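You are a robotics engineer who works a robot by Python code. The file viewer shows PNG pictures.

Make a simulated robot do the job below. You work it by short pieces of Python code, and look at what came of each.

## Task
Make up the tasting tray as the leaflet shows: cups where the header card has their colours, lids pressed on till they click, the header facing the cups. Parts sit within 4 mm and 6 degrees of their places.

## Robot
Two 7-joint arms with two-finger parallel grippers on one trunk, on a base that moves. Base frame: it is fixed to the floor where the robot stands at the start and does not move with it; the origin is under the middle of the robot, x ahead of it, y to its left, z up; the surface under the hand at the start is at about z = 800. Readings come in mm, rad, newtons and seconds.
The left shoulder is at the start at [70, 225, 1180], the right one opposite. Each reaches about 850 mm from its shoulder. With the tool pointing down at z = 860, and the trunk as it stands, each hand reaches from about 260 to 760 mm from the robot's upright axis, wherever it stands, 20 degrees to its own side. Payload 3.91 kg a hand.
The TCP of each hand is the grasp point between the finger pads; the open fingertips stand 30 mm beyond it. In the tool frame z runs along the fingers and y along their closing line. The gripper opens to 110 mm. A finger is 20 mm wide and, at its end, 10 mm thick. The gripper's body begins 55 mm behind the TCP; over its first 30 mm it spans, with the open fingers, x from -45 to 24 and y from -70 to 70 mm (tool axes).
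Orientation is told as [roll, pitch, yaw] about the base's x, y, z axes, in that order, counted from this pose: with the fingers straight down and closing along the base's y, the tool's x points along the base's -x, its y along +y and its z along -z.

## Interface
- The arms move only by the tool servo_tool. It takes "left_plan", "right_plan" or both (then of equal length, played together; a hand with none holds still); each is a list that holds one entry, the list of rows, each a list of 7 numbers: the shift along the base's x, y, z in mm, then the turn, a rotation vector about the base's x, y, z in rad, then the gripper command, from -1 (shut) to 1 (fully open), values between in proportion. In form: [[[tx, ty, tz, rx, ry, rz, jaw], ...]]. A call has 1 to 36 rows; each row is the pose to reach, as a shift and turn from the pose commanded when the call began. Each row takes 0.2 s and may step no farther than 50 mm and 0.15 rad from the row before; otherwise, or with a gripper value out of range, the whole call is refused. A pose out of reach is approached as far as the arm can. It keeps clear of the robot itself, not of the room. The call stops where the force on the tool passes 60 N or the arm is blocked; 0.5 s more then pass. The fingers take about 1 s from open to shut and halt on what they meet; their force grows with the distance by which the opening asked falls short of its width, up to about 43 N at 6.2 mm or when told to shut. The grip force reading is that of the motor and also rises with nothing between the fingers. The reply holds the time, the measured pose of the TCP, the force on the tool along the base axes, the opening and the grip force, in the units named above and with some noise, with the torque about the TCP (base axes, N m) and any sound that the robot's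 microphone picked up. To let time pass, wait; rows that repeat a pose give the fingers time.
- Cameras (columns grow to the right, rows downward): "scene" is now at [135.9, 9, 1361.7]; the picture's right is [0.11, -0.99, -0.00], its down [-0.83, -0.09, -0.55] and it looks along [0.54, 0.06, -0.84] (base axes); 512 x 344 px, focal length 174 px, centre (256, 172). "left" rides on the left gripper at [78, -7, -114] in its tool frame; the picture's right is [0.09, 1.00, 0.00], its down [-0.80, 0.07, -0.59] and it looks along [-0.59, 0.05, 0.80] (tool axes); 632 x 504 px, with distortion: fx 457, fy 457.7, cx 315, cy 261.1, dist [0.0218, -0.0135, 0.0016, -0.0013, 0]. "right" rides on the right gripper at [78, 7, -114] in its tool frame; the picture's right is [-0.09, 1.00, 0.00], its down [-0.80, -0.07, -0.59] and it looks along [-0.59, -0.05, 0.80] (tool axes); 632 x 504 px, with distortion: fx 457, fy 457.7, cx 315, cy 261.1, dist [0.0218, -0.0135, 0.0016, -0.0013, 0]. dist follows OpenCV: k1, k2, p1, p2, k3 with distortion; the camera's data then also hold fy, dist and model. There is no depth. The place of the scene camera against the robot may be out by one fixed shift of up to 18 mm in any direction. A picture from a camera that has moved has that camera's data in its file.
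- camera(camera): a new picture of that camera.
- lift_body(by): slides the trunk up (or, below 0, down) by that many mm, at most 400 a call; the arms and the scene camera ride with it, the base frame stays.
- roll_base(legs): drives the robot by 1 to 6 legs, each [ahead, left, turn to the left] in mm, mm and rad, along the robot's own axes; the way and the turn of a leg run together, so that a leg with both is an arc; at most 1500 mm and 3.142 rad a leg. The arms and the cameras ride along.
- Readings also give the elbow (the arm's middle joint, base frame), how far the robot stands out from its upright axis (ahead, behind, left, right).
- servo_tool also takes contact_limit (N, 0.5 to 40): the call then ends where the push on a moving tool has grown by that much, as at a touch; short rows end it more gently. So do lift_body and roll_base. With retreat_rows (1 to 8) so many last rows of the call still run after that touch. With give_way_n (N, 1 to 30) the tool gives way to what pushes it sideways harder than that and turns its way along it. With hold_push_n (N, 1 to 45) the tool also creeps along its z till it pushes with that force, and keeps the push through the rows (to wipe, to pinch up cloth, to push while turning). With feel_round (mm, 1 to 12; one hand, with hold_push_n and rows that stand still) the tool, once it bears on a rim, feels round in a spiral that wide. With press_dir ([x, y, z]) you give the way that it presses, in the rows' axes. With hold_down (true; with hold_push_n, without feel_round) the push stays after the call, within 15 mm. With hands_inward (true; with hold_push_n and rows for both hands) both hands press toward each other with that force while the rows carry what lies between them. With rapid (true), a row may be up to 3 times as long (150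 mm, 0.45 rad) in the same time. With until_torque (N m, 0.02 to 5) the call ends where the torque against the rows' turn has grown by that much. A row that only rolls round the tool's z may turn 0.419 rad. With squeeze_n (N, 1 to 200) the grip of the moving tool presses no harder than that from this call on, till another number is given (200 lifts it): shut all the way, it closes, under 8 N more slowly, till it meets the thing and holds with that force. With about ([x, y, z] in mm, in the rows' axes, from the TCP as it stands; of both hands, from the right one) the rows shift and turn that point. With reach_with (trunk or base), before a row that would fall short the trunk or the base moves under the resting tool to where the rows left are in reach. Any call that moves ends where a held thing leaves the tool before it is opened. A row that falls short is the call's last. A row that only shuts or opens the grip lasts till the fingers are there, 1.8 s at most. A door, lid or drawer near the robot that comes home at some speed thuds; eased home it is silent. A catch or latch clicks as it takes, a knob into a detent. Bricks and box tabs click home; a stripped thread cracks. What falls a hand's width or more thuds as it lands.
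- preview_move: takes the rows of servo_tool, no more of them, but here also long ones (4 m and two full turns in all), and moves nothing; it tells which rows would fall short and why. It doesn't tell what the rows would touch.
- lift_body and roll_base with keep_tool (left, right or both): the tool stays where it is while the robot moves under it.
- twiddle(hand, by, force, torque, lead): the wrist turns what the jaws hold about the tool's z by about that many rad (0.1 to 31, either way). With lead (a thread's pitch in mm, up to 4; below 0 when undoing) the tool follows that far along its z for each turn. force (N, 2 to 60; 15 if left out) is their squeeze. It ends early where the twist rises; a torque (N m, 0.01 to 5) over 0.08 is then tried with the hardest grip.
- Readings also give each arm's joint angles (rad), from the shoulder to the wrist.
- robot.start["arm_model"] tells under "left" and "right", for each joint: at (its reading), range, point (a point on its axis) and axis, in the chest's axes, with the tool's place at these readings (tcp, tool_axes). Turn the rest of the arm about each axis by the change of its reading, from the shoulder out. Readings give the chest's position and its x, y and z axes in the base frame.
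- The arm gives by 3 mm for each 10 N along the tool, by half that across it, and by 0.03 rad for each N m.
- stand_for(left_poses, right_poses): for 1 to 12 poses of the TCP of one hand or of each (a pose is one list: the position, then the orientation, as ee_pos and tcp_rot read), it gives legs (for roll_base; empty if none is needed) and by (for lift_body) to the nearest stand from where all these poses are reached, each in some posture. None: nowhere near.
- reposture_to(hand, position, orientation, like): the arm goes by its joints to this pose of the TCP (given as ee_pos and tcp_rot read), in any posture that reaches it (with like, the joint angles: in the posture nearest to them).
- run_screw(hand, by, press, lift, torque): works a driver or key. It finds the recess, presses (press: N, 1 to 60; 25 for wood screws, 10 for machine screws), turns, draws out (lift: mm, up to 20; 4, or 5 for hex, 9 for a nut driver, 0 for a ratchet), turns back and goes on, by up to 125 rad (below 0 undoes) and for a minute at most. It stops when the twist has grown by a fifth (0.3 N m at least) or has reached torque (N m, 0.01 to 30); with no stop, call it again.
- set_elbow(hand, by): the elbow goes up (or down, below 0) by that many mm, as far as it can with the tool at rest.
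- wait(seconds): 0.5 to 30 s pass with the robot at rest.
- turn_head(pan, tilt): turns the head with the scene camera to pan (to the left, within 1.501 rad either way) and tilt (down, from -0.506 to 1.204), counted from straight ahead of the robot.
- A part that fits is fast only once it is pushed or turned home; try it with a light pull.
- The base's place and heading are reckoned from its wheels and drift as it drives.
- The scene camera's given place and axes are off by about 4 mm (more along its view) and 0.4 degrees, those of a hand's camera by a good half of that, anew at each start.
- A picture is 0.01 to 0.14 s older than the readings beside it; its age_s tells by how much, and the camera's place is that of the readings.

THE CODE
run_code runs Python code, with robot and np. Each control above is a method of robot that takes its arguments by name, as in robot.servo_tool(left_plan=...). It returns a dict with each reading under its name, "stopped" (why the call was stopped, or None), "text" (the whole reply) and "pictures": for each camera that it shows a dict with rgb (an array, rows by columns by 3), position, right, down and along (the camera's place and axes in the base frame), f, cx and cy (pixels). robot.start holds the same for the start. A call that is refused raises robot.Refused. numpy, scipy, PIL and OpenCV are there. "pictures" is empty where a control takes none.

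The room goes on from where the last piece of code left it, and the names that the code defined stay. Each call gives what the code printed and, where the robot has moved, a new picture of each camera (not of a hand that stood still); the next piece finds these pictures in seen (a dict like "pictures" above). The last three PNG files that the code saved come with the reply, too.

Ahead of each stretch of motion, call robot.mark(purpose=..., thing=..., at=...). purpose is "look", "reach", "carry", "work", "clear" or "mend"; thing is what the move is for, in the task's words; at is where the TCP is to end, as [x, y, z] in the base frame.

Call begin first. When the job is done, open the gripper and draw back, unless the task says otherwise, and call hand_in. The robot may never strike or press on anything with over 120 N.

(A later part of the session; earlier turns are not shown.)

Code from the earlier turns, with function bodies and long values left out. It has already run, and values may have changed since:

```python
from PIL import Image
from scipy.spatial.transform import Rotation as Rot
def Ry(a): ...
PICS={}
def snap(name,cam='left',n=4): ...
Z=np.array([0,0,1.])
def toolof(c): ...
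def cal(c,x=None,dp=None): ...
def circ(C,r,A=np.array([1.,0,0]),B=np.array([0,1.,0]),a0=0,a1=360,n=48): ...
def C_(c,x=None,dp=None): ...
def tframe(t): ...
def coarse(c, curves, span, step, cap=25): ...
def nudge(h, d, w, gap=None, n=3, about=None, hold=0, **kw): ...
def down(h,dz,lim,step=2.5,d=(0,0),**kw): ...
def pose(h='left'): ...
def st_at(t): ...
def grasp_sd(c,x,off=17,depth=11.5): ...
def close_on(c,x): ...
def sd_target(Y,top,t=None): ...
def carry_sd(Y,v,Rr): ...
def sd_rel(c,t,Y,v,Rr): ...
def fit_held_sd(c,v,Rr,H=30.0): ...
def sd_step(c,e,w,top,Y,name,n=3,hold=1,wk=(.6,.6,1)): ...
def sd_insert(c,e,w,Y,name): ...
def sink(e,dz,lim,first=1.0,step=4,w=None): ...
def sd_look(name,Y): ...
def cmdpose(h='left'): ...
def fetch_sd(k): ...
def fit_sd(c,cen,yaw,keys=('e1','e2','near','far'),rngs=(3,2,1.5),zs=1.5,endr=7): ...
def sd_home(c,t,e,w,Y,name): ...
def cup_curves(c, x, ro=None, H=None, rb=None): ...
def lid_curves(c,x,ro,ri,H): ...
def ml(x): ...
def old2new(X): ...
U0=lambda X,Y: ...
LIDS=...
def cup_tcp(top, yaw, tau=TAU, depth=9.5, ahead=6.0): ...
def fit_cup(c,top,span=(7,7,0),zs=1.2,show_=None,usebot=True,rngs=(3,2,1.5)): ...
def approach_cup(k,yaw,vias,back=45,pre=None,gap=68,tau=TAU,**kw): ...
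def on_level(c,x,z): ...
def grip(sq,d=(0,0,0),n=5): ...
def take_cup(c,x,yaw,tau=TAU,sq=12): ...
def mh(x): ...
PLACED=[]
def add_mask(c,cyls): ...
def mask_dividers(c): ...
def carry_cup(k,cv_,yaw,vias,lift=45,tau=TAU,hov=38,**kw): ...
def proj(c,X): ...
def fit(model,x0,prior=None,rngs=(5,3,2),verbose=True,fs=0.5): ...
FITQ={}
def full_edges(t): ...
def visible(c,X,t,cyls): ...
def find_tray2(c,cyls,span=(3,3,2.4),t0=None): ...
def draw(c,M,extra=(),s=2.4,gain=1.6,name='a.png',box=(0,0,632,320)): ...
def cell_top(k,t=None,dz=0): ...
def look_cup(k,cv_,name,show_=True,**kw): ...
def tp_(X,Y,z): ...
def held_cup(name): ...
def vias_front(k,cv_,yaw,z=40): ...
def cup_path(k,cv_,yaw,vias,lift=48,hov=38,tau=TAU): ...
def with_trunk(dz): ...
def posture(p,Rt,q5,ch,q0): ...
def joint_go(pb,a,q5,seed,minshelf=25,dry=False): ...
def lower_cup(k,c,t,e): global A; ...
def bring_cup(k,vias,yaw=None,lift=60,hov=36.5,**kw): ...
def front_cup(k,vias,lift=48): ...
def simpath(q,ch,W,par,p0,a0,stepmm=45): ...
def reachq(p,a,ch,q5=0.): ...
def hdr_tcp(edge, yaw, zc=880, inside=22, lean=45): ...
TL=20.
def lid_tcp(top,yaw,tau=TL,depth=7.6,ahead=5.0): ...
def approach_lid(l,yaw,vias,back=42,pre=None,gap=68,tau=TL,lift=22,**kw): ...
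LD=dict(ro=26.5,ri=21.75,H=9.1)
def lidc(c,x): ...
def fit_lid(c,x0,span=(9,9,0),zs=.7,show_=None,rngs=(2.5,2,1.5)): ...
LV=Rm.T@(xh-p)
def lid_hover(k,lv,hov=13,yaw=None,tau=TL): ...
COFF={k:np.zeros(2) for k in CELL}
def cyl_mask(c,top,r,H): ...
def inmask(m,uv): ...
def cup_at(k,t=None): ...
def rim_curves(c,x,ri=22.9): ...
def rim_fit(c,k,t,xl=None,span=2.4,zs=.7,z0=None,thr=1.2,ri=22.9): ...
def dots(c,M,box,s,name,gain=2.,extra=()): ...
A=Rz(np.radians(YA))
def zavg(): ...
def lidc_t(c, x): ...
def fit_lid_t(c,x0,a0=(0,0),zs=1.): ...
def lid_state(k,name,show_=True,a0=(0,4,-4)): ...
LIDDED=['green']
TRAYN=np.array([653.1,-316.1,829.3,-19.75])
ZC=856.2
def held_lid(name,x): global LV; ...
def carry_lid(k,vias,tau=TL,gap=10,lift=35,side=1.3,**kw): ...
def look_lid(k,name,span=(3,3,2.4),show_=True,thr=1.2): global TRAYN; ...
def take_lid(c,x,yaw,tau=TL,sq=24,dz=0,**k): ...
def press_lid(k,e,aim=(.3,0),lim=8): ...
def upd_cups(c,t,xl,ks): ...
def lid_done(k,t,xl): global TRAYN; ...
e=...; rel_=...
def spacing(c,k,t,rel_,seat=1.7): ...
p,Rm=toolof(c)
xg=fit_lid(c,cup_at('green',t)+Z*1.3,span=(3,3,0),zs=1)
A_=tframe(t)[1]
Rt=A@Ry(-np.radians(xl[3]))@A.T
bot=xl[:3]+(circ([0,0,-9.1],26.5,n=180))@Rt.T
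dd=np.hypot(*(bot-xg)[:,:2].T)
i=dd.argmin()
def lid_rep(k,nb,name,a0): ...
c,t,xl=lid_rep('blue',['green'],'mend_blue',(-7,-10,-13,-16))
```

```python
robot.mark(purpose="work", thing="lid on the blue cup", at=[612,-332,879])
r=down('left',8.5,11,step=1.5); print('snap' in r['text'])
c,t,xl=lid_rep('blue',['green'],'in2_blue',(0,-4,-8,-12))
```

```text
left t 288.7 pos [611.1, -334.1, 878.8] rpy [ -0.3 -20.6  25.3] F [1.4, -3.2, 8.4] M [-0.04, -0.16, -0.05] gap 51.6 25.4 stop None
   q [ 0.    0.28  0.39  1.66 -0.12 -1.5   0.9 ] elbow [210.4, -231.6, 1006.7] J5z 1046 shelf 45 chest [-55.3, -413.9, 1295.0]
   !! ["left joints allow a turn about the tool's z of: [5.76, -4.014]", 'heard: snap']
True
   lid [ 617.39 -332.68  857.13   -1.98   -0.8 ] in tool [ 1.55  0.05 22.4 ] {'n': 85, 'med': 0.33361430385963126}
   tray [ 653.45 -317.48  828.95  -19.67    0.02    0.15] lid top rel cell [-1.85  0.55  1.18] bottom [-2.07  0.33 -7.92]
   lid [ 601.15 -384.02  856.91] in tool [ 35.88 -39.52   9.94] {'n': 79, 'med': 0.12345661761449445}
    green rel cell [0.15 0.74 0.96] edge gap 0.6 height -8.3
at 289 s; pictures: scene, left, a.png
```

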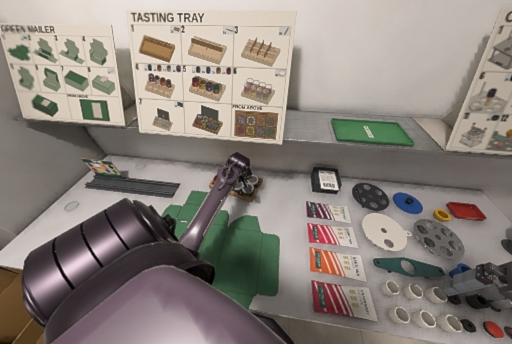

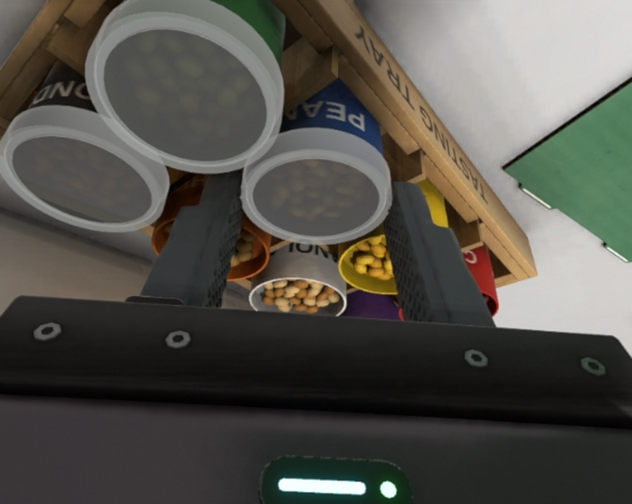

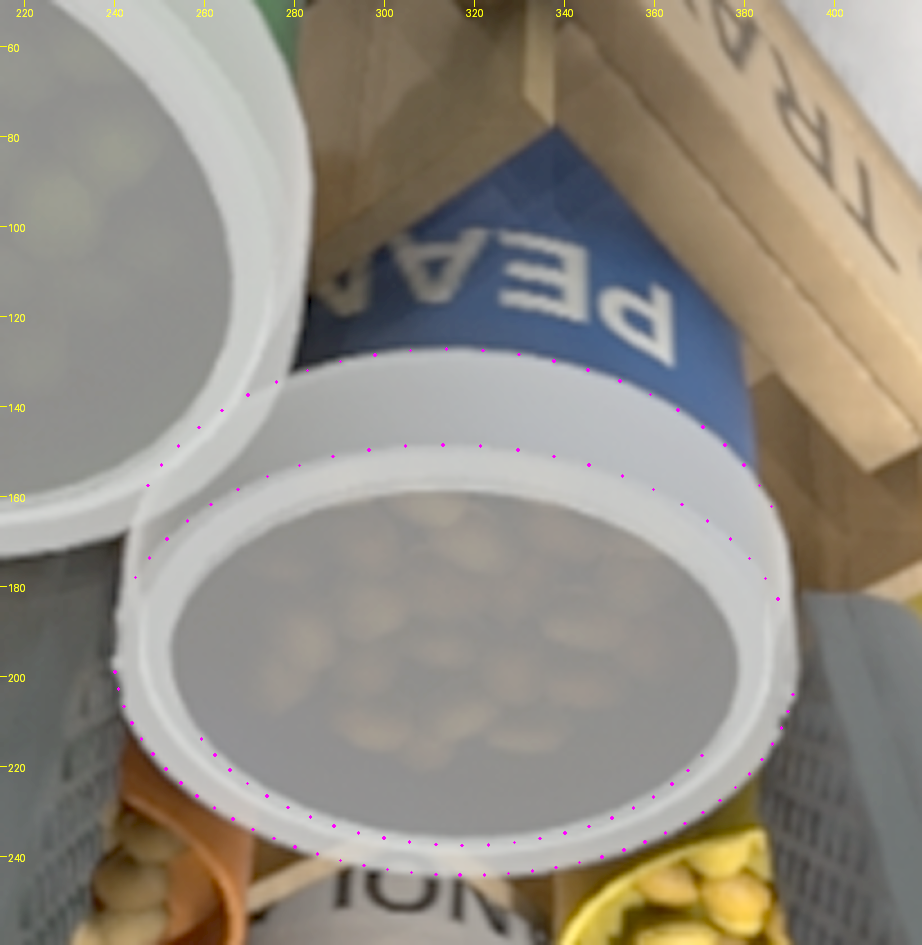

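```python
COFF['blue']=np.array([-1.6,.5]); COFF['yellow']=np.array([-.6,-.8]); LIDDED.append('blue')
for nm in ('hovlid_blue','mend_blue','in2_blue','hovlid_black','in_black','near_green','in_green'):
    cc_=PICS[nm]; p,Rm=toolof(cc_); xl_=p+Rm@LV
    cyl=[(cup_at(j,TRAYN),27,48) for j in PLACED]+[(xl_,28,12)]
    t_,m=find_tray2(cc_,cyl,t0=TRAYN); c2=dict(cc_); s=nm+' '
    keep=list(LIDDED); LIDDED[:]=['green'] if 'green' not in nm else []
    for k in ('yellow','orange','white','red','purple'):
        try:
            xk,_=rim_fit(cc_,k,t_,xl_,zs=.1); Rc=Rot.from_rotvec([t_[4]/1000,t_[5]/1000,0]).as_matrix(); xk=p+Rc@(xk-p); r_=tframe(t_)[1].T@(xk-cell_top(k,t_))
            if FITQ['n']>25: s+=' %s %s n%d %.2f'%(k,r_.round(1),FITQ['n'],FITQ['med'])
        except Exception as ex: pass
    LIDDED[:]=keep; print(s)
LIDDED.remove('blue')
```

```text
hovlid_blue  yellow [-1.8 -1.6  0.1] n32 0.14 orange [-0.3 -1.8  0. ] n35 0.34 white [1.2 0.1 0.2] n95 0.29 purple [-0.7 -1.6  0.2] n32 0.20
numpy/_core/fromnumeric.py:3860: RuntimeWarning: Mean of empty slice.
  return _methods._mean(a, axis=axis, dtype=dtype,
numpy/_core/_methods.py:144: RuntimeWarning: invalid value encountered in scalar divide
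  ret = ret.dtype.type(ret / rcount)
mend_blue  orange [-0.1 -1.4  0.1] n37 0.37 white [ 1.  -1.2 -0. ] n51 0.22
in2_blue  yellow [-1.5 -1.3 -0. ] n27 0.19 orange [ 0.1 -1.1  0. ] n30 0.12 white [ 0.3 -1.3 -0. ] n46 0.29
hovlid_black  yellow [-1.4 -1.5  1.5] n96 0.20 orange [-0.5 -2.9  0.1] n35 0.25 red [-0.5 -2.1  0. ] n79 0.20 purple [-0.  -0.8  0.2] n29 0.35
in_black  yellow [-0.5 -0.5  0.1] n74 0.21
near_green  orange [ 0.3 -1.6  0.2] n71 0.29
in_green  orange [ 0.2 -1.3  0. ] n34 0.31
at 289 s; pictures: none, as the robot has not moved
```

```python
xk=fit_lid(c,cup_at('black',t)+Z*1.2,span=(3,3,0),zs=1); print('black',tframe(t)[1].T@(xk-cell_top('black',t)))
AT=tframe(TRAYN)[1]
robot.mark(purpose="work", thing="blue cup in its cell", at=[float(v) for v in pose()[0]+AT@[.3,-2,0]])
nudge('left',AT@[.5,-2.5,2.3],[0,0,0],n=3,hold=1)
c,t,xl=lid_rep('blue',['green','black'],'in3_blue',(0,-3))
```

```text
lid [ 653.22 -404.45  856.88] in tool [ -0.01 -80.15  23.73] {'n': 84, 'med': 0.16722528844701515}
black [ 2.06 -0.97  0.92]
left t 289.6 pos [611.1, -335.4, 878.5] rpy [  0.1 -20.5  25.3] F [2.5, -1.1, 4.0] M [0.05, -0.09, -0.01] gap 51.6 25.4 stop None
   q [ 0.01  0.28  0.38  1.66 -0.12 -1.51  0.91] elbow [214.1, -230.6, 1011.0] J5z 1045 shelf 46 chest [-54.8, -413.5, 1294.5]
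   !! ["left joints allow a turn about the tool's z of: [5.76, -4.014]"]
   lid [ 616.76 -332.01  857.3    -0.25   -0.11] in tool [ 1.84 -0.01 21.99] {'n': 89, 'med': 0.41255148098228855}
   tray [ 653.35 -316.16  829.67  -19.81    0.16   -0.04] lid top rel cell [-2.05 -0.31  0.63] bottom [-2.08 -0.34 -8.47]
   lid [ 601.24 -382.38  857.08] in tool [ 35.1  -38.99   9.67] {'n': 81, 'med': 0.10697371034896255}
    green rel cell [0.42 1.04 0.41] edge gap -0.3 height -8.8
   lid [ 653.31 -402.91  857.03] in tool [ -0.85 -79.73  23.1 ] {'n': 86, 'med': 0.19297591881548848}
    black rel cell [ 2.37 -0.62  0.36] edge gap 26.8 height -8.8
at 290 s; pictures: scene, a.png
```

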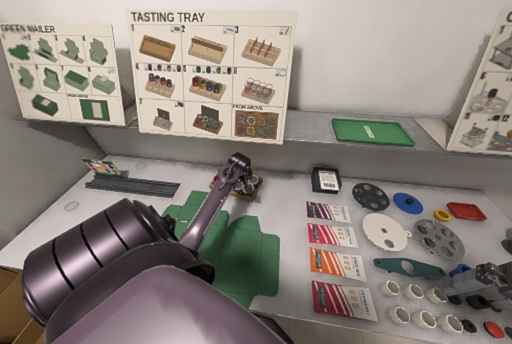

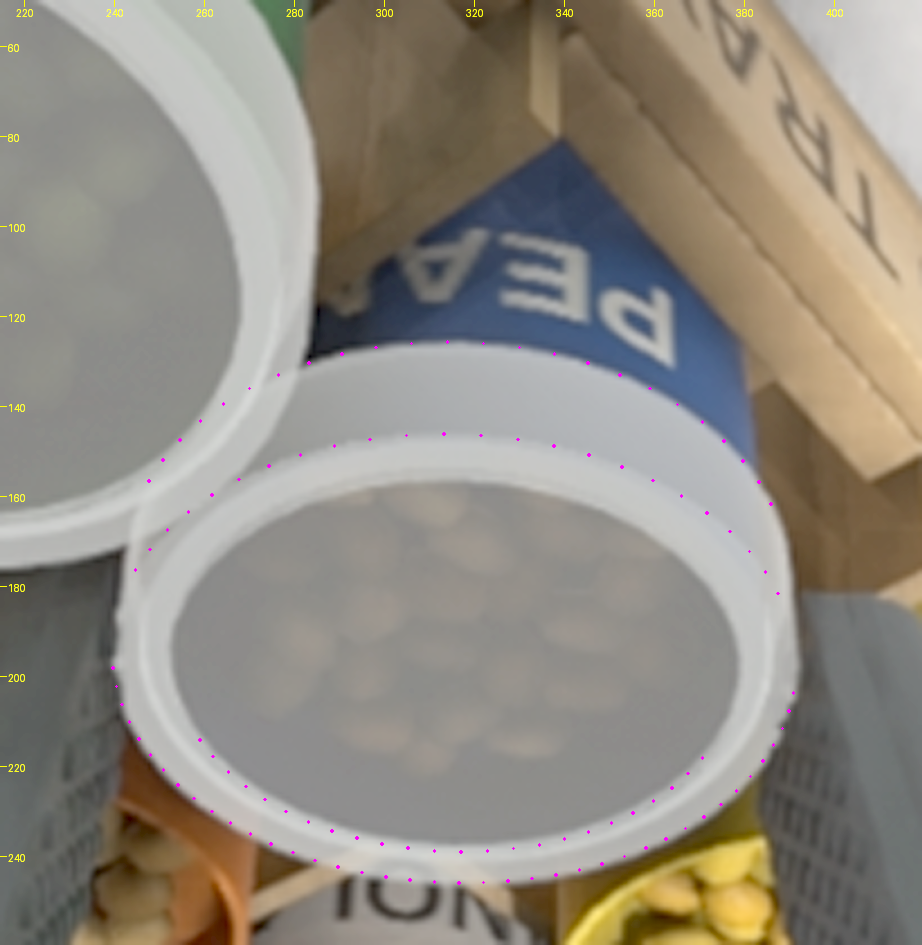

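```python
lid_done('blue',t,xl); COFF['blue']=np.array([-1.6,-.5]); COFF['black']=np.array([1.5,-1.]); COFF['orange']=np.array([.1,-1.3]); COFF['yellow']=np.array([-1.4,-1.2]); COFF['white']=np.array([.7,-1.]); COFF['red']=np.array([-.7,-1.5]); COFF['purple']=np.array([-.3,-1.2])
c=approach_lid('f',52,[(np.array([500,-130,903]),(36,TL),62)],pre=[57,57],lift=24)
if c is not None: x=fit_lid(c,LIDS['f'],span=(8,8,0),show_=3.5)
```

```text
blue [-1.6  -0.31] [ 653.41 -316.01  829.27  -19.82]
sim: err 0.0 shelf 26 wall 405 lowest 842 elbowz 995 self -20 q [ 0.19  0.05  2.25  1.85 -0.48 -1.48 -0.19] rows 20
left t 296.6 pos [267.9, 108.3, 872.5] rpy [ -0.3 -19.6  52.3] F [-0.3, 0.3, 0.0] M [-0.02, 0.01, 0.01] gap 67.9 0.0 stop None
   q [ 0.16  0.07  2.29  1.81 -0.71 -1.48  0.02] elbow [188.1, -280.3, 997.0] J5z 1032 shelf 332 chest [-55.8, -412.7, 1295.3]
   !! ["left joints allow a turn about the tool's z of: [4.712, -5.76]"]
   lid [280.07 121.83 809.85] in tool [ 1.24 -1.01 64.43] {'n': 98, 'med': 0.28597275814321055}
at 297 s; pictures: scene, left, a.png
```

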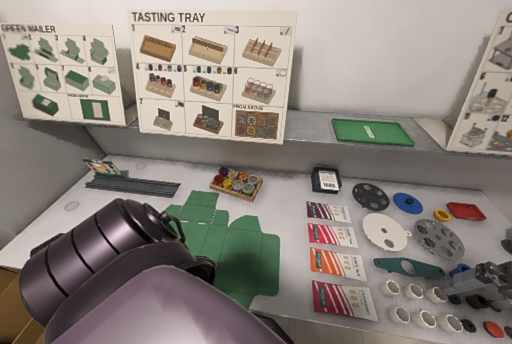

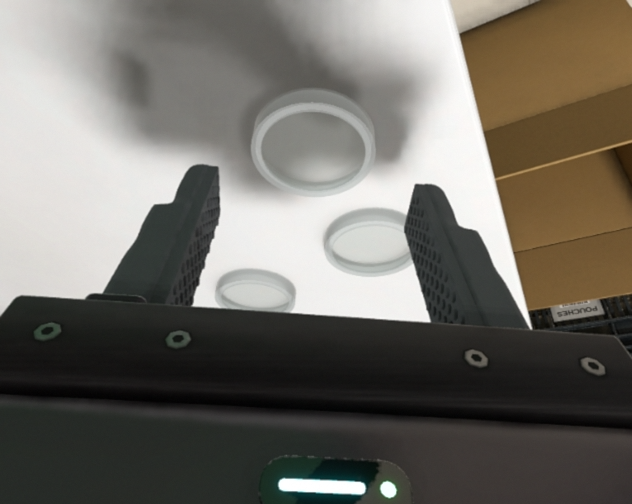

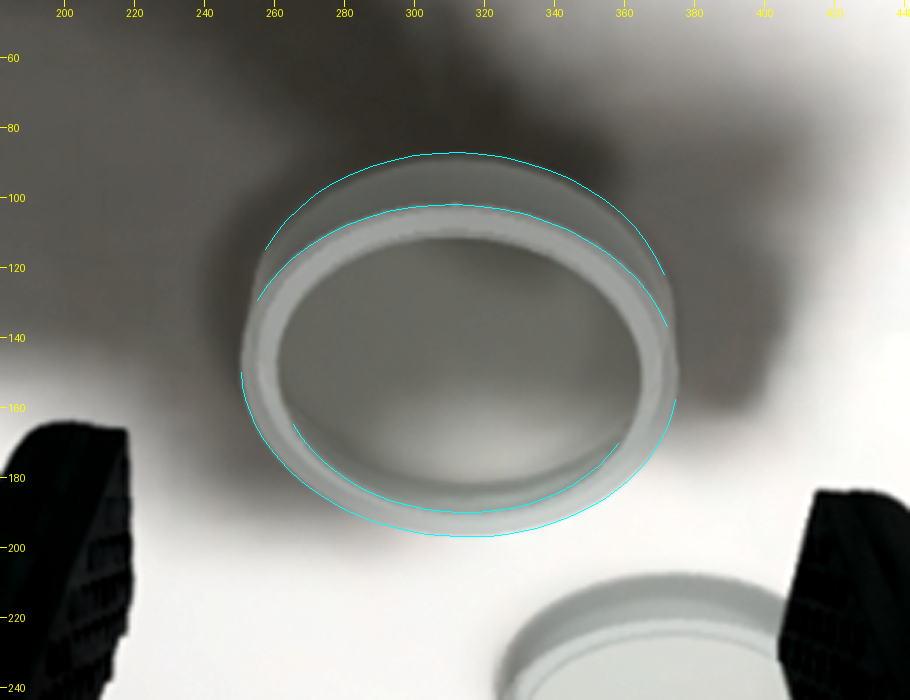

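```python
for l in 'ec':
    xx=fit_lid(c,LIDS[l],span=(6,6,0),zs=.1); LIDS[l]=np.r_[xx[:2],810.3]
r=take_lid(c,x,52)
if r and 50.5<r['left_finger_gap']<53.5:
    c,xh=held_lid('f',x)
    if abs(xh[3])<1.5:
        r=carry_lid('orange',[(np.array([450,-20,895]),(40,TL))],side=.3,gap=10.5)
        if r:
            c,t,e,rel_=look_lid('orange','hovlid_orange'); sp=spacing(c,'orange',t,rel_,seat=1.2)
```

```text
lid [289.86 197.16 810.28] in tool [-60.73  37.46  85.66] {'n': 84, 'med': 0.32069827032704107}
   lid [382.87 209.78 810.29] in tool [-123.77  -28.25  108.37] {'n': 47, 'med': 0.2696044526627869}
sim: err 0.0 shelf 324 wall 390 lowest 802 elbowz 997 self 44 q [ 0.08  0.02  2.18  1.69 -0.53 -1.34 -0.04] rows 6
left t 299.1 pos [279.0, 117.4, 833.3] rpy [  0.5 -20.   51.7] F [-0.5, 0.2, 0.2] M [-0.04, -0.01, 0.02] gap 61.5 0.2 stop None
   q [ 0.04  0.    2.15  1.69 -0.6  -1.32  0.07] elbow [155.2, -273.6, 995.0] J5z 1003 shelf 355 chest [-55.8, -412.6, 1295.3]
   !! ["left joints allow a turn about the tool's z of: [4.538, -5.76]"]
left t 300.5 pos [277.5, 117.0, 832.7] rpy [  0.4 -20.2  51.7] F [-0.1, 0.5, 1.3] M [-0.02, -0.02, 0.02] gap 52.1 20.7 stop None
   q [ 0.04  0.    2.16  1.69 -0.61 -1.32  0.07] elbow [152.7, -274.4, 994.4] J5z 1003 shelf 355 chest [-56.0, -412.7, 1295.3]
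   !! ["left joints allow a turn about the tool's z of: [4.538, -5.76]"]
   lid [282.44 121.05 810.24] in tool [ 2.83  0.1  22.63] {'n': 92, 'med': 0.2209718552211548}
   lid [282.42 121.01 810.29  -0.09   0.23] in tool [ 2.86  0.09 22.56] {'n': 91, 'med': 0.2110792436753652}
sim: err 0.0 shelf 20 wall 392 lowest 809 elbowz 995 self 17 q [ 0.22  0.36  0.35  1.44 -0.24 -1.52  1.  ] rows 19
left t 304.8 pos [667.4, -353.5, 897.2] rpy [ -0.1 -19.9  25.4] F [-0.6, -0.6, -0.5] M [0.03, 0.02, -0.01] gap 51.8 25.2 stop None
   q [ 0.21  0.35  0.34  1.46 -0.13 -1.52  0.9 ] elbow [272.7, -254.8, 1024.6] J5z 1066 shelf 21 chest [-54.5, -411.6, 1295.1]
   !! ["left joints allow a turn about the tool's z of: [5.585, -5.061]"]
   lid [ 672.01 -351.48  876.42   -0.38   -0.2 ] in tool [ 2.9   0.09 22.53] {'n': 77, 'med': 0.1720756819117038}
   tray [ 655.22 -313.68  830.24  -19.97   -1.35   -4.2 ] {'n': 47, 'med': 0.3715756011845209} 
   cup rel cell [-0.21 -3.88 -0.3 ] {'n': 50, 'med': 0.22961645118129156} 
   LID OFF (fwd,left,up) [ 2.12 -0.58 10.38] pitch -0.4
   lid [ 653.   -402.89  858.14] in tool [ 46.01 -38.2   26.27] {'n': 72, 'med': 0.35938871334944844}
   from black [-1.6  53.72 -1.2 ] 53.7
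   lid [ 616.91 -332.28  858.13] in tool [48.18 41.07 25.49] {'n': 76, 'med': 0.29452711685022165}
   from blue [56.43 -0.32 -1.19] 56.4
at 305 s; pictures: scene, left, a.png
```

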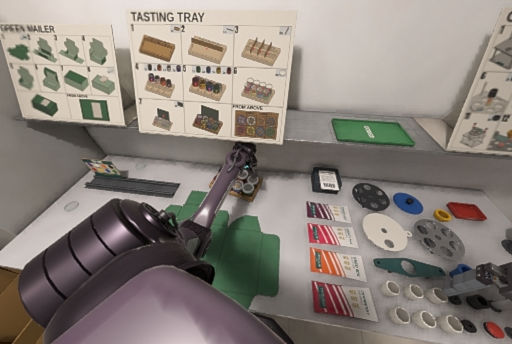

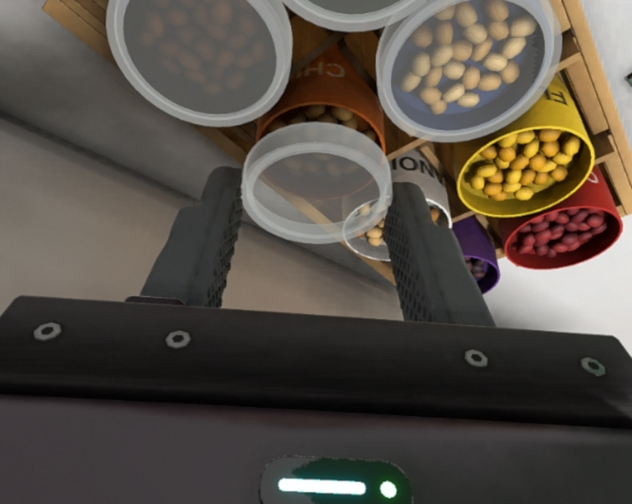

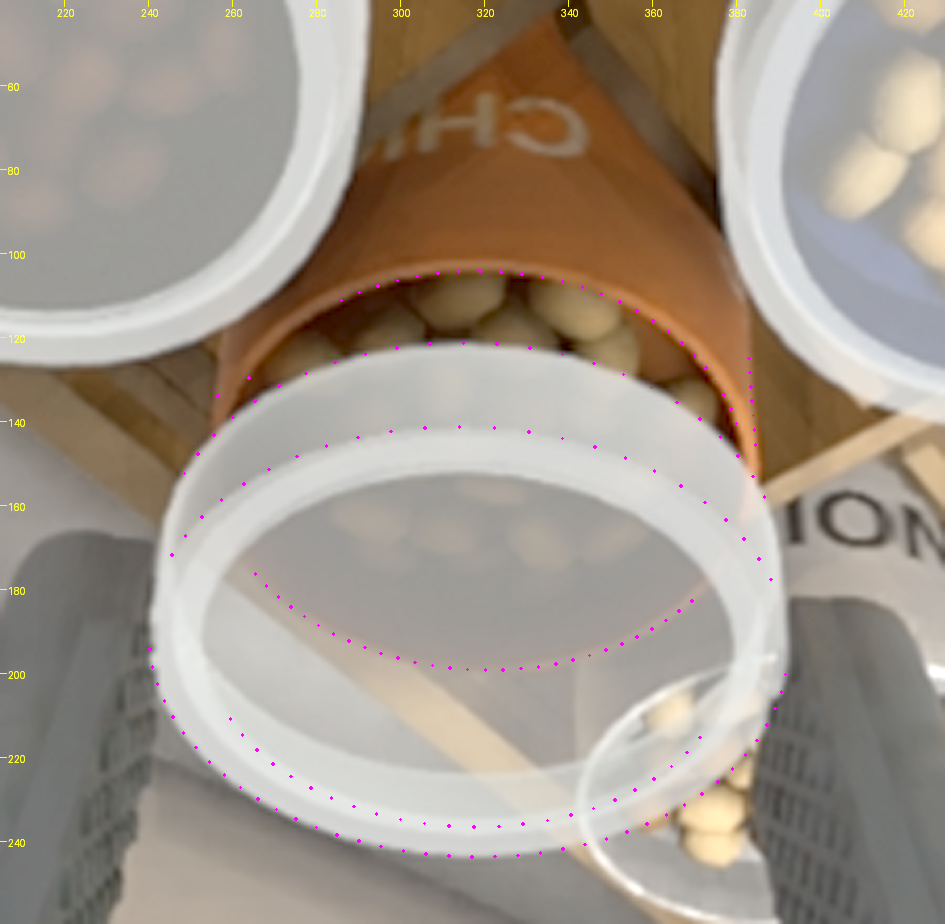

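```python
def look_lid2(k,name,tprev,relprev,show_=True):
    # rim only, started from the last measure; the tray is not refitted
    c=snap(name,'left',8); p,Rm=toolof(c); pa,Ra=pose(); xl=fit_lid_t(c,p+Rm@LV,a0=(0,),zs=.15); pitch=xl[3]; xl=xl[:3]
    gap=(pa+Ra@(Rm.T@(xl-p)))[2]-LD['H']-ZC; keep=COFF[k].copy(); COFF[k]=np.array(relprev[:2])
    xc,mc=rim_fit(c,k,tprev,xl,z0=xl[2]-LD['H']-gap,zs=.12,span=3.); COFF[k]=keep; e=A.T@(xl-Z*LD['H']-xc); print('   ',FITQ,'LID OFF',e,'pitch %.1f'%pitch)
    if show_: dots(c,mc(xc),(205,40,430,260),4.2,'b.png',extra=lidc(c,xl))
    return c,e,dict(FITQ)
def finish_lid(k,t,e,rel_,aim):
    robot.mark(purpose="carry", thing="lid for the %s cup"%k, at=[float(v) for v in pose()[0]+A@[-e[0],-e[1],-e[2]-7]])
    nudge('left',A@[aim[0]-e[0],aim[1]-e[1],5.2-e[2]],[0,0,0],n=3)
    c,e1,fq=look_lid2(k,'near_'+k,t,rel_)
    if fq['n']>22 and fq['med']<.45 and np.hypot(e1[0]-aim[0],e1[1]-aim[1])<2.2: return press_lid(k,e1,aim=aim)
    print('check first'); return None,c,t,e1,None
sn,c,t,e2,xl=finish_lid('orange',t,e,rel_,(.5,.4))
```

```text
left t 306.5 pos [664.3, -351.6, 893.0] rpy [ -0.1 -19.8  24.9] F [0.6, -0.5, 0.0] M [-0.04, 0.03, 0.04] gap 51.8 25.1 stop None
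   q [ 0.2   0.34  0.35  1.46 -0.13 -1.51  0.89] elbow [268.5, -254.6, 1024.4] J5z 1061 shelf 27 chest [-54.4, -411.6, 1295.1]
   !! ["left joints allow a turn about the tool's z of: [5.585, -5.061]"]
   lid [ 669.26 -350.92  870.47   -0.54   -0.26] in tool [ 2.9   0.09 22.53] {'n': 80, 'med': 0.1564351915100189}
    {'n': 27, 'med': 0.28716130985278127} LID OFF [1.03 2.55 5.36] pitch -0.5
check first
at 306 s; pictures: scene, left, b.png
```

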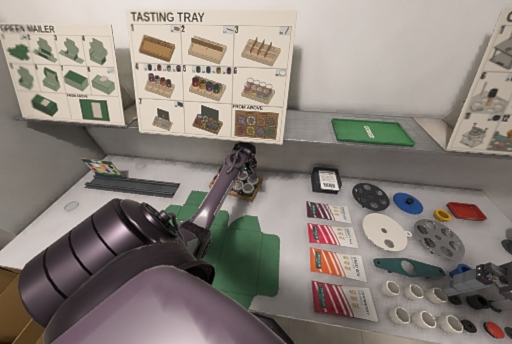

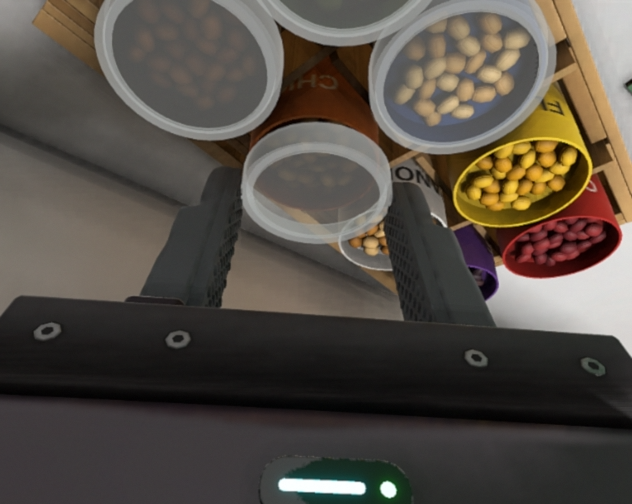

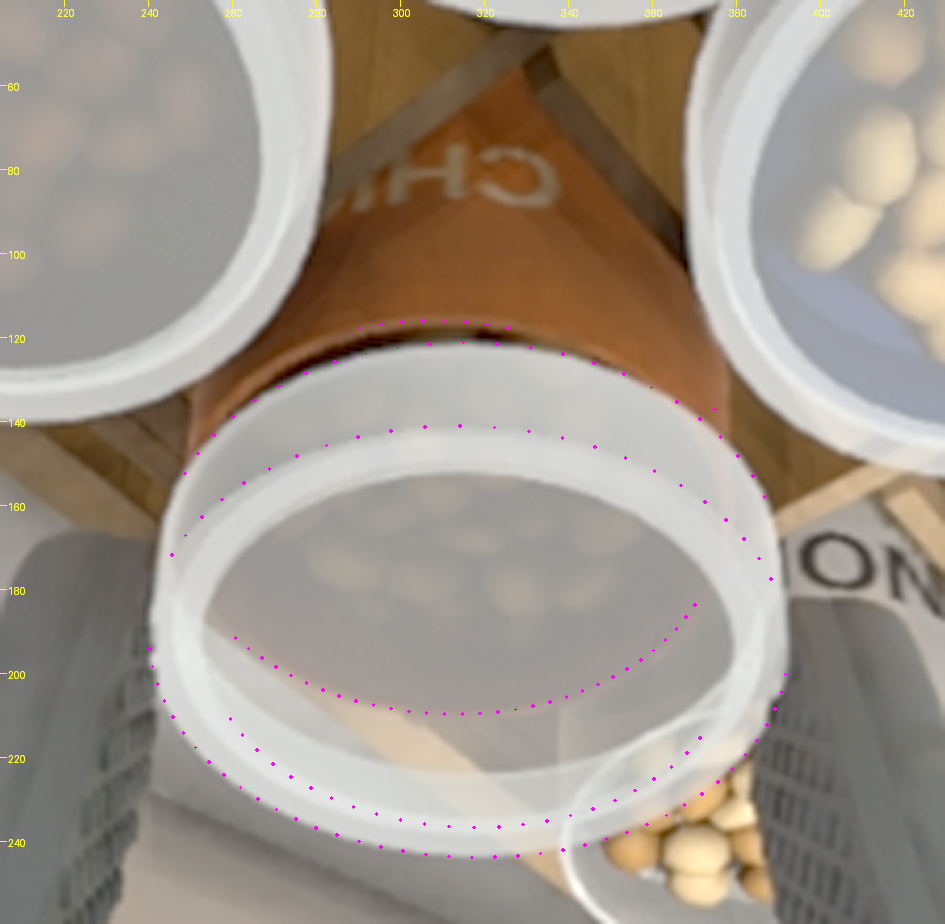

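```python
def shift_between(c0,c1,refs,t):
    # how far the hand moved from picture c0 to c1, from the lids that are on already
    D=[]
    for j in refs:
        v=[]
        for cc_ in (c0,c1):
            x0=cup_at(j,t); x0[2]=ZC+1.4; x0=x0+coarse(cc_,lidc(cc_,x0),(4,4,0),(.5,.5,1),cap=8)[1:]
            m=lambda x:[(C_(cc_),X,dict(thr=1.5)) for X in lidc(cc_,x)]
            x=fit(m,x0,prior=lambda x:[(x[2]-x0[2])/3],rngs=(2.5,2,1.5),verbose=False); p,Rm=toolof(cc_); v.append(Rm.T@(x-(p+Rm@LV)))
        D.append(A.T@pose()[1]@(v[0]-v[1]))
    print('   shift by refs',np.round(D,2).tolist()); return np.mean(D,0)
e_h=e.copy(); d=shift_between(PICS['hovlid_orange'],c,['black','blue'],TRAYN); print(e_h+d)
```

```text
shift by refs [[-1.89, 2.34, -4.95], [-1.11, 2.39, -4.96]]
[0.62 1.79 5.43]
at 306 s; pictures: none, as the robot has not moved
```

```python
sn,c,t,e2,xl=press_lid('orange',np.array([.62,1.35,5.4]),aim=(.5,.4))
```

```text
left t 308.3 pos [663.6, -353.6, 880.5] rpy [  0.1 -20.2  25.1] F [-0.2, -0.2, 6.1] M [0.11, -0.05, -0.02] gap 51.8 25.7 stop None
   q [ 0.2   0.36  0.34  1.42 -0.22 -1.48  0.99] elbow [270.3, -249.7, 1022.9] J5z 1053 shelf 39 chest [-54.8, -413.7, 1295.9]
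   !! ["left joints allow a turn about the tool's z of: [5.585, -5.061]", 'heard: snap']
   SNAP
   lid [ 668.65 -352.94  857.35    0.13    0.08] in tool [ 2.55 -0.12 23.41] {'n': 74, 'med': 0.2978735213216832}
   tray [ 652.62 -317.87  830.03  -19.75   -0.67   -7.  ] {'n': 46, 'med': 0.21840284557135559} 
   lid top - cup top [0.39 0.62 0.31] pitch 0.1
at 308 s; pictures: scene, left, a.png
```

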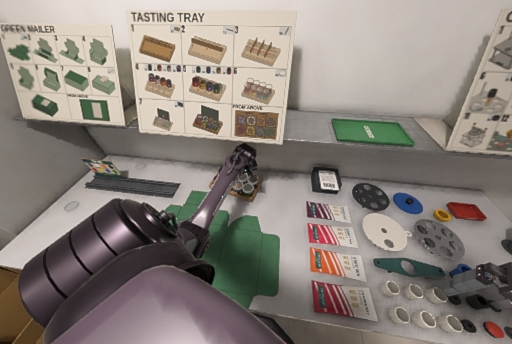

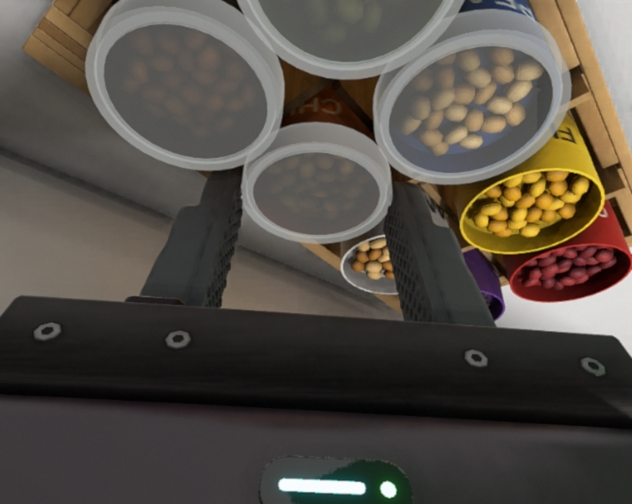

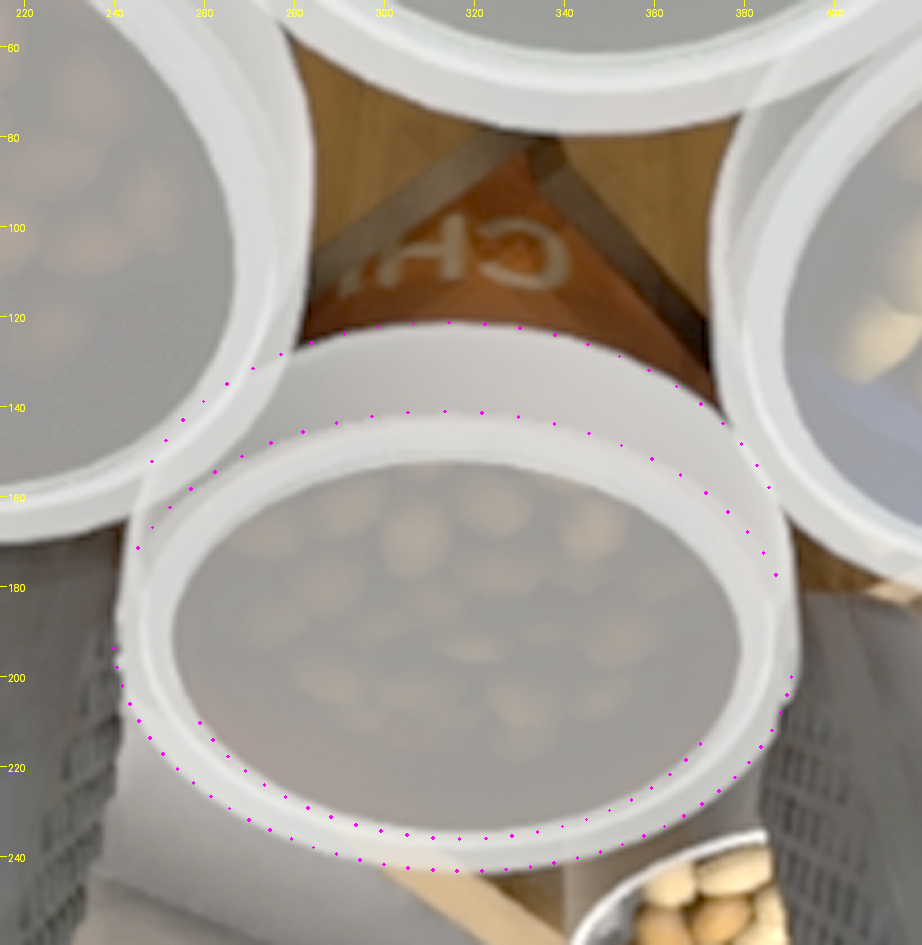

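```python
def layout(c,held=None,hx=None,bare=(),lids=None):
    # places of lids and bare rims in tray axes, all at one height taken from the lids
    AT=tframe(TRAYN)[1]; P={}
    for j in (lids or LIDDED):
        x0=cup_at(j,TRAYN); x0[2]=ZC+1.4; x0=x0+coarse(c,lidc(c,x0),(4,4,0),(.5,.5,1),cap=8)[1:]
        m=lambda x:[(C_(c),X,dict(thr=1.5)) for X in lidc(c,x)]
        P[j]=fit(m,x0,prior=lambda x:[(x[2]-x0[2])/3],rngs=(2.5,2,1.5),verbose=False)
    z=np.mean([v[2] for v in P.values()]); cp=cal(c)['position']
    if held: P[held]=np.array(hx[:3])
    for j in P: P[j]=cp+(P[j]-cp)*(z-cp[2])/(P[j][2]-cp[2])
    sh=np.mean([P[j]-cup_at(j,TRAYN) for j in P],0); t_=TRAYN+[sh[0],sh[1],0,0]
    for j in bare:
        P[j],_=rim_fit(c,j,t_,None if hx is None else np.array(hx[:3]),z0=z-1.2,zs=.1); print('   ',j,FITQ)
    print('   z %.1f'%z,{j:(AT.T@(P[j]-cell_top(j,t_)))[:2].round(1).tolist() for j in P}); return P,t_
P,t_=layout(c,'orange',xl,('yellow','white','red'),lids=['black','blue'])
P,t_=layout(PICS['near_orange'],None,toolof(PICS['near_orange'])[0]+toolof(PICS['near_orange'])[1]@LV,('yellow','white','red'),lids=['black','blue'])
```

```text
yellow {'n': 78, 'med': 0.2238582662077219}
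    white {'n': 28, 'med': 0.30380588556511967}
    red {'n': 74, 'med': 0.2064627131558994}
   z 857.7 {'black': [2.1, -0.8], 'blue': [-2.1, -0.6], 'orange': [0.0, -1.4], 'yellow': [-0.9, -1.0], 'white': [0.9, -1.0], 'red': [0.0, -2.4]}
    yellow {'n': 104, 'med': 0.18122498986566565}
    white {'n': 19, 'med': 0.2130541426182654}
    red {'n': 90, 'med': 0.23128383443544343}
   z 857.2 {'black': [2.0, -0.7], 'blue': [-2.1, -0.8], 'yellow': [-0.7, -0.3], 'white': [0.8, -0.8], 'red': [0.2, -2.3]}
at 308 s; pictures: none, as the robot has not moved
```

```python
LIDDED.append('orange'); robot.mark(purpose="clear", thing="lid on the orange cup", at=[664,-353,902])
COFF.update(orange=np.array([0.,-1.4]),yellow=np.array([-.9,-.8]),white=np.array([.8,-.9]),red=np.array([-.3,-1.6]),black=np.array([1.8,-.8]),blue=np.array([-1.8,-.7]),green=np.array([.2,.3]))
TRAYN=np.array([653.4,-316.1,829.2,-19.78])
c=approach_lid('e',54,[(np.array([510,-110,903]),(38,TL),62)],pre=[57,57],lift=24)
if c is not None:
    x=fit_lid(c,LIDS['e'],span=(8,8,0),show_=3.5); ok=FITQ['n']>80 and FITQ['med']<.35 and np.hypot(*(x-LIDS['e'])[:2])<5; os_=Image.open('a.png'); os_.save('c.png')
    if ok:
        r=take_lid(c,x,54)
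        if r and 50.5<r['left_finger_gap']<53.5:
            c,xh=held_lid('e',x); xx=fit_lid(c,LIDS['c'],span=(6,6,0),zs=.1)
            if abs(xh[3])<1.5:
                r=carry_lid('yellow',[(np.array([450,20,895]),(42,TL))],side=.3,gap=10.5)
                if r:
                    c,t,e,rel_=look_lid('yellow','hovlid_yellow'); sp=spacing(c,'yellow',t,rel_,seat=1.2)
```

```text
sim: err 0.0 shelf 17 wall 329 lowest 843 elbowz 994 self 19 q [-0.01  0.22  2.23  1.57 -0.55 -1.44 -0.03] rows 22
left t 315.1 pos [277.8, 180.8, 867.3] rpy [ -0.3 -19.8  54.2] F [-0.2, -0.1, 0.3] M [0.01, -0.01, 0.01] gap 67.7 0.0 stop None
   q [-0.04  0.21  2.23  1.54 -0.62 -1.42  0.05] elbow [177.1, -213.8, 1004.3] J5z 1032 shelf 347 chest [-57.3, -411.8, 1294.6]
   !! ["left joints allow a turn about the tool's z of: [4.538, -5.76]"]
   lid [291.09 196.27 810.58] in tool [-0.35 -1.05 61.47] {'n': 95, 'med': 0.19975783171153869}
sim: err 0.0 shelf 324 wall 317 lowest 801 elbowz 1005 self 77 q [-0.1   0.21  2.15  1.41 -0.51 -1.29  0.02] rows 6
left t 317.9 pos [287.7, 192.8, 835.1] rpy [  0.3 -19.8  54.1] F [-0.2, -0.9, -0.5] M [-0.01, -0.03, -0.02] gap 62.3 0.1 stop None
   q [-0.11  0.2   2.14  1.41 -0.54 -1.3   0.07] elbow [157.6, -197.4, 1008.1] J5z 1007 shelf 358 chest [-57.3, -411.8, 1294.6]
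   !! ["left joints allow a turn about the tool's z of: [4.538, -5.061]"]
left t 319.2 pos [287.8, 192.5, 835.2] rpy [  0.  -19.9  54.1] F [-0.3, 0.1, 0.6] M [0.02, 0.02, -0.02] gap 51.5 21.4 stop None
   q [-0.11  0.2   2.15  1.42 -0.54 -1.29  0.07] elbow [159.9, -199.2, 1007.5] J5z 1007 shelf 357 chest [-57.3, -411.8, 1294.6]
   !! ["left joints allow a turn about the tool's z of: [4.538, -5.061]"]
   lid [291.6  196.7  811.27] in tool [ 3.19  0.14 25.03] {'n': 94, 'med': 0.15196044920502055}
   lid [291.5  196.55 811.46  -0.14   0.23] in tool [ 3.29  0.14 24.78] {'n': 95, 'med': 0.15711488347383185}
   lid [385.12 211.34 810.3 ] in tool [-59.1  -67.12  48.66] {'n': 32, 'med': 0.14275516318842418}
sim: err 0.0 shelf 22 wall 318 lowest 811 elbowz 996 self 38 q [ 0.06  0.28  0.57  1.62 -0.31 -1.53  0.89] rows 19
left t 323.5 pos [628.5, -280.8, 899.0] rpy [  0.1 -20.1  25. ] F [-0.1, -0.4, 0.5] M [0.01, 0.0, 0.0] gap 51.5 20.9 stop None
   q [ 0.04  0.27  0.56  1.65 -0.18 -1.53  0.77] elbow [221.7, -238.3, 1009.5] J5z 1062 shelf 23 chest [-54.7, -412.8, 1294.0]
   !! ["left joints allow a turn about the tool's z of: [5.585, -5.236]"]
   lid [ 634.64 -279.33  876.37    0.23    0.2 ] in tool [ 3.31  0.11 24.75] {'n': 79, 'med': 0.1469905296668223}
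   tray [ 652.54 -316.39  832.03  -19.81    1.34   -0.15] {'n': 49, 'med': 0.42566692434093584} 
   cup rel cell [-0.36  1.55 -1.97] {'n': 52, 'med': 0.4515968086320177} 
   LID OFF (fwd,left,up) [-1.26  1.62 10.21] pitch 0.2
   lid [ 616.51 -332.48  858.62] in tool [ 45.93 -40.42  27.81] {'n': 71, 'med': 0.4445302483509447}
   from blue [ 1.09 55.89 -1.56] 55.9
at 323 s; pictures: scene, left, c.png, a.png
```

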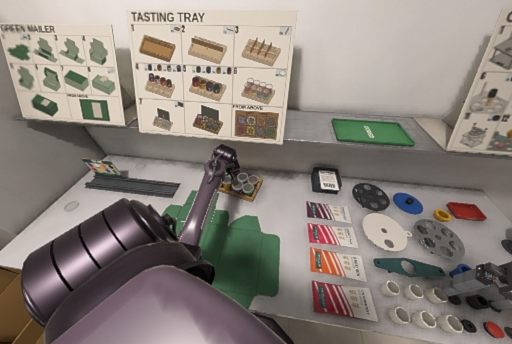

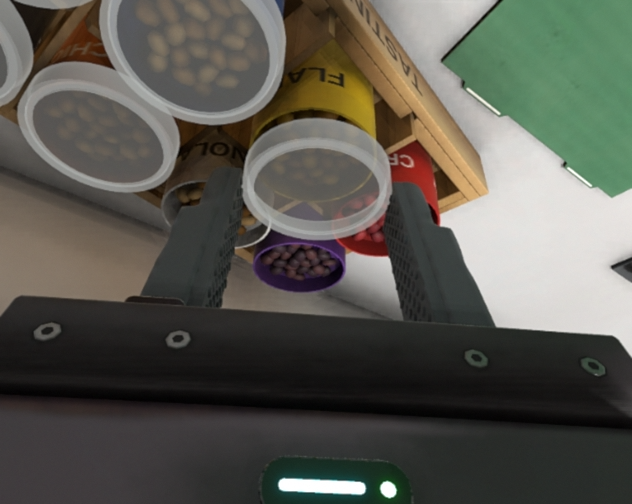

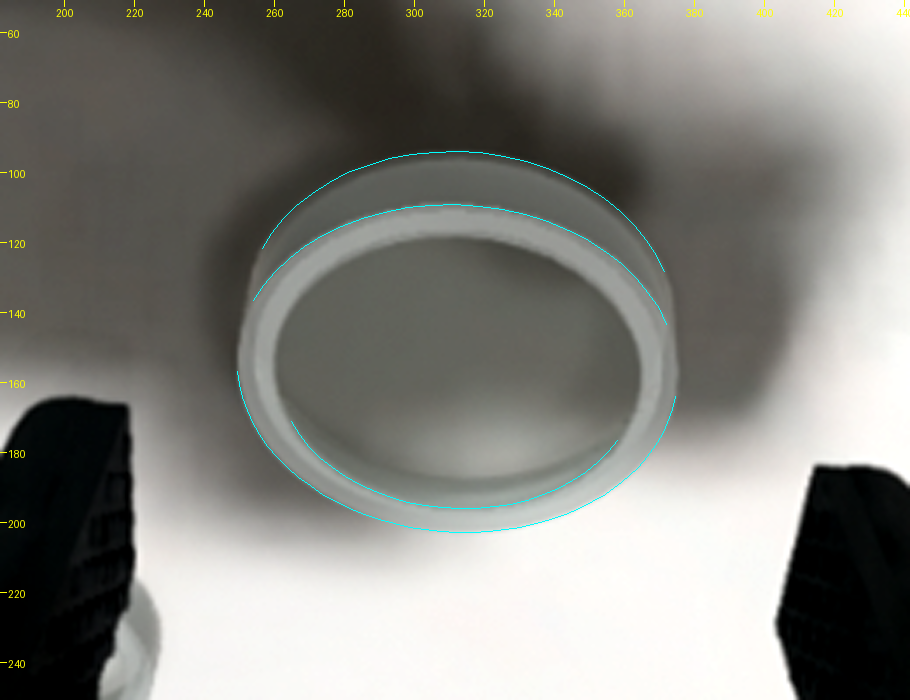

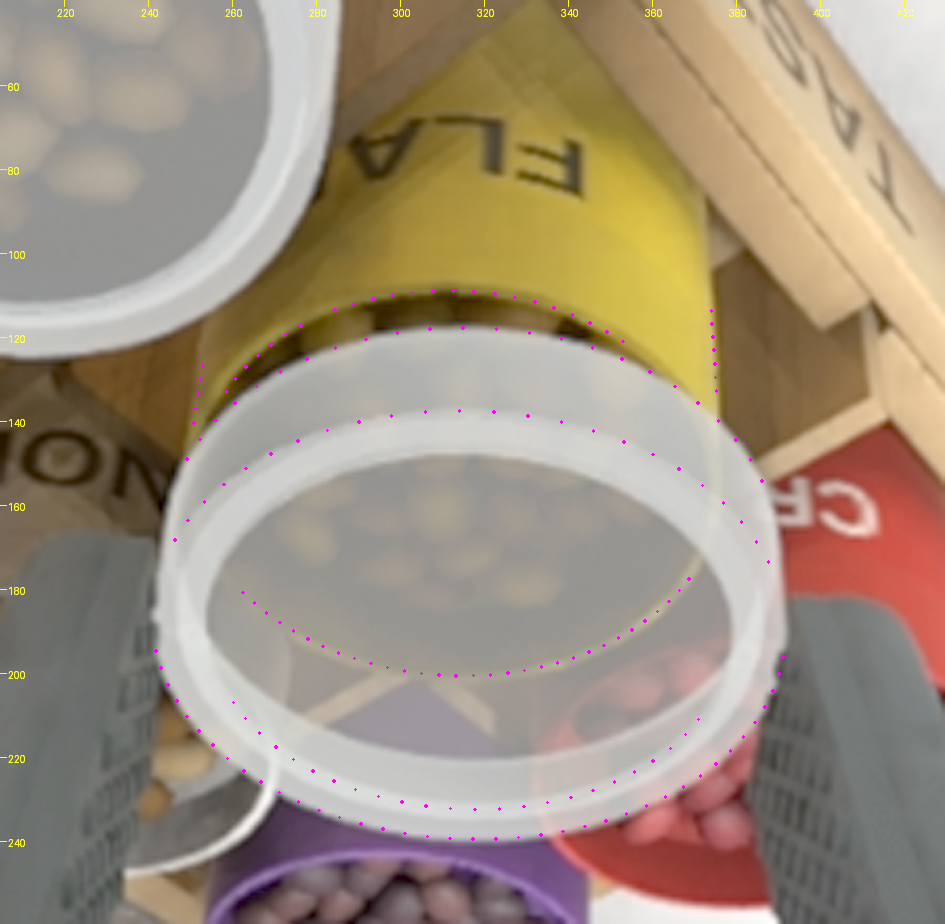

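```python
def look3(c,k,refs,name='a.png',s=1.05):
    p,Rm=toolof(c); xl=fit_lid_t(c,p+Rm@LV,a0=(0,),zs=.15); pitch=xl[3]; xl=xl[:3]; AT=tframe(TRAYN)[1]; P={}
    for j in refs:
        x0=cup_at(j,TRAYN); x0[2]=ZC+1.6; x0=x0+coarse(c,lidc(c,x0),(5,5,1.5),(.5,.5,1.5),cap=8)[1:]
        m=lambda x:[(C_(c),X,dict(thr=1.5,vis=~inmask(hm,proj(cal(c),X)))) for X in lidc(c,x)]; hm=cyl_mask(c,xl,27.5,9.5)
        P[j]=fit(m,x0,prior=lambda x:[(x[2]-x0[2])/3],rngs=(2.5,2,1.5,1.2),verbose=False); print('   ',j,P[j],FITQ)
    z=np.mean([v[2] for v in P.values()]); cp=cal(c)['position']
    for j in P: P[j]=cp+(P[j]-cp)*(z-cp[2])/(P[j][2]-cp[2])
    sh=np.mean([P[j]-cup_at(j,TRAYN) for j in P],0); t_=TRAYN+[sh[0],sh[1],z-s-27-TRAYN[2],0]
    xf,_=rim_fit(c,k,t_,xl,z0=z-s,zs=2,span=3); fq=dict(FITQ)
    xc,mc=rim_fit(c,k,t_,xl,z0=z-s,zs=.12,span=3); e=A.T@(xl-Z*LD['H']-xc)
    print('    free z %.1f'%(xf[2]-z),fq,'| tied',FITQ,'\n    LID OFF',e,'pitch %.1f'%pitch,{j:round(float(np.hypot(*(P[j]-xc)[:2])),1) for j in P},'rel',(AT.T@(xc-cell_top(k,t_)))[:2])
    if name: dots(c,mc(xc),(205,40,430,260),4.2,name,extra=lidc(c,xl))
    return e,P,xc,xl
e,P,xc,xl=look3(c,'yellow',['blue','orange'])
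```

```text
lid [ 634.64 -279.33  876.37    0.23    0.2 ] in tool [ 3.31  0.11 24.75] {'n': 79, 'med': 0.1469905296668223}
    blue [ 616.18 -332.52  859.14] {'n': 59, 'med': 0.13654020585155605}
    orange [ 668.98 -351.32  859.02] {'n': 86, 'med': 0.13197225450688188}
    free z 0.2 {'n': 55, 'med': 0.11975955985908707} | tied {'n': 54, 'med': 0.2687660043434459} 
    LID OFF [-0.28  1.84  8.68] pitch 0.2 {'blue': 55.2, 'orange': 77.9} rel [-1.04  0.05]
at 323 s; pictures: a.png
```

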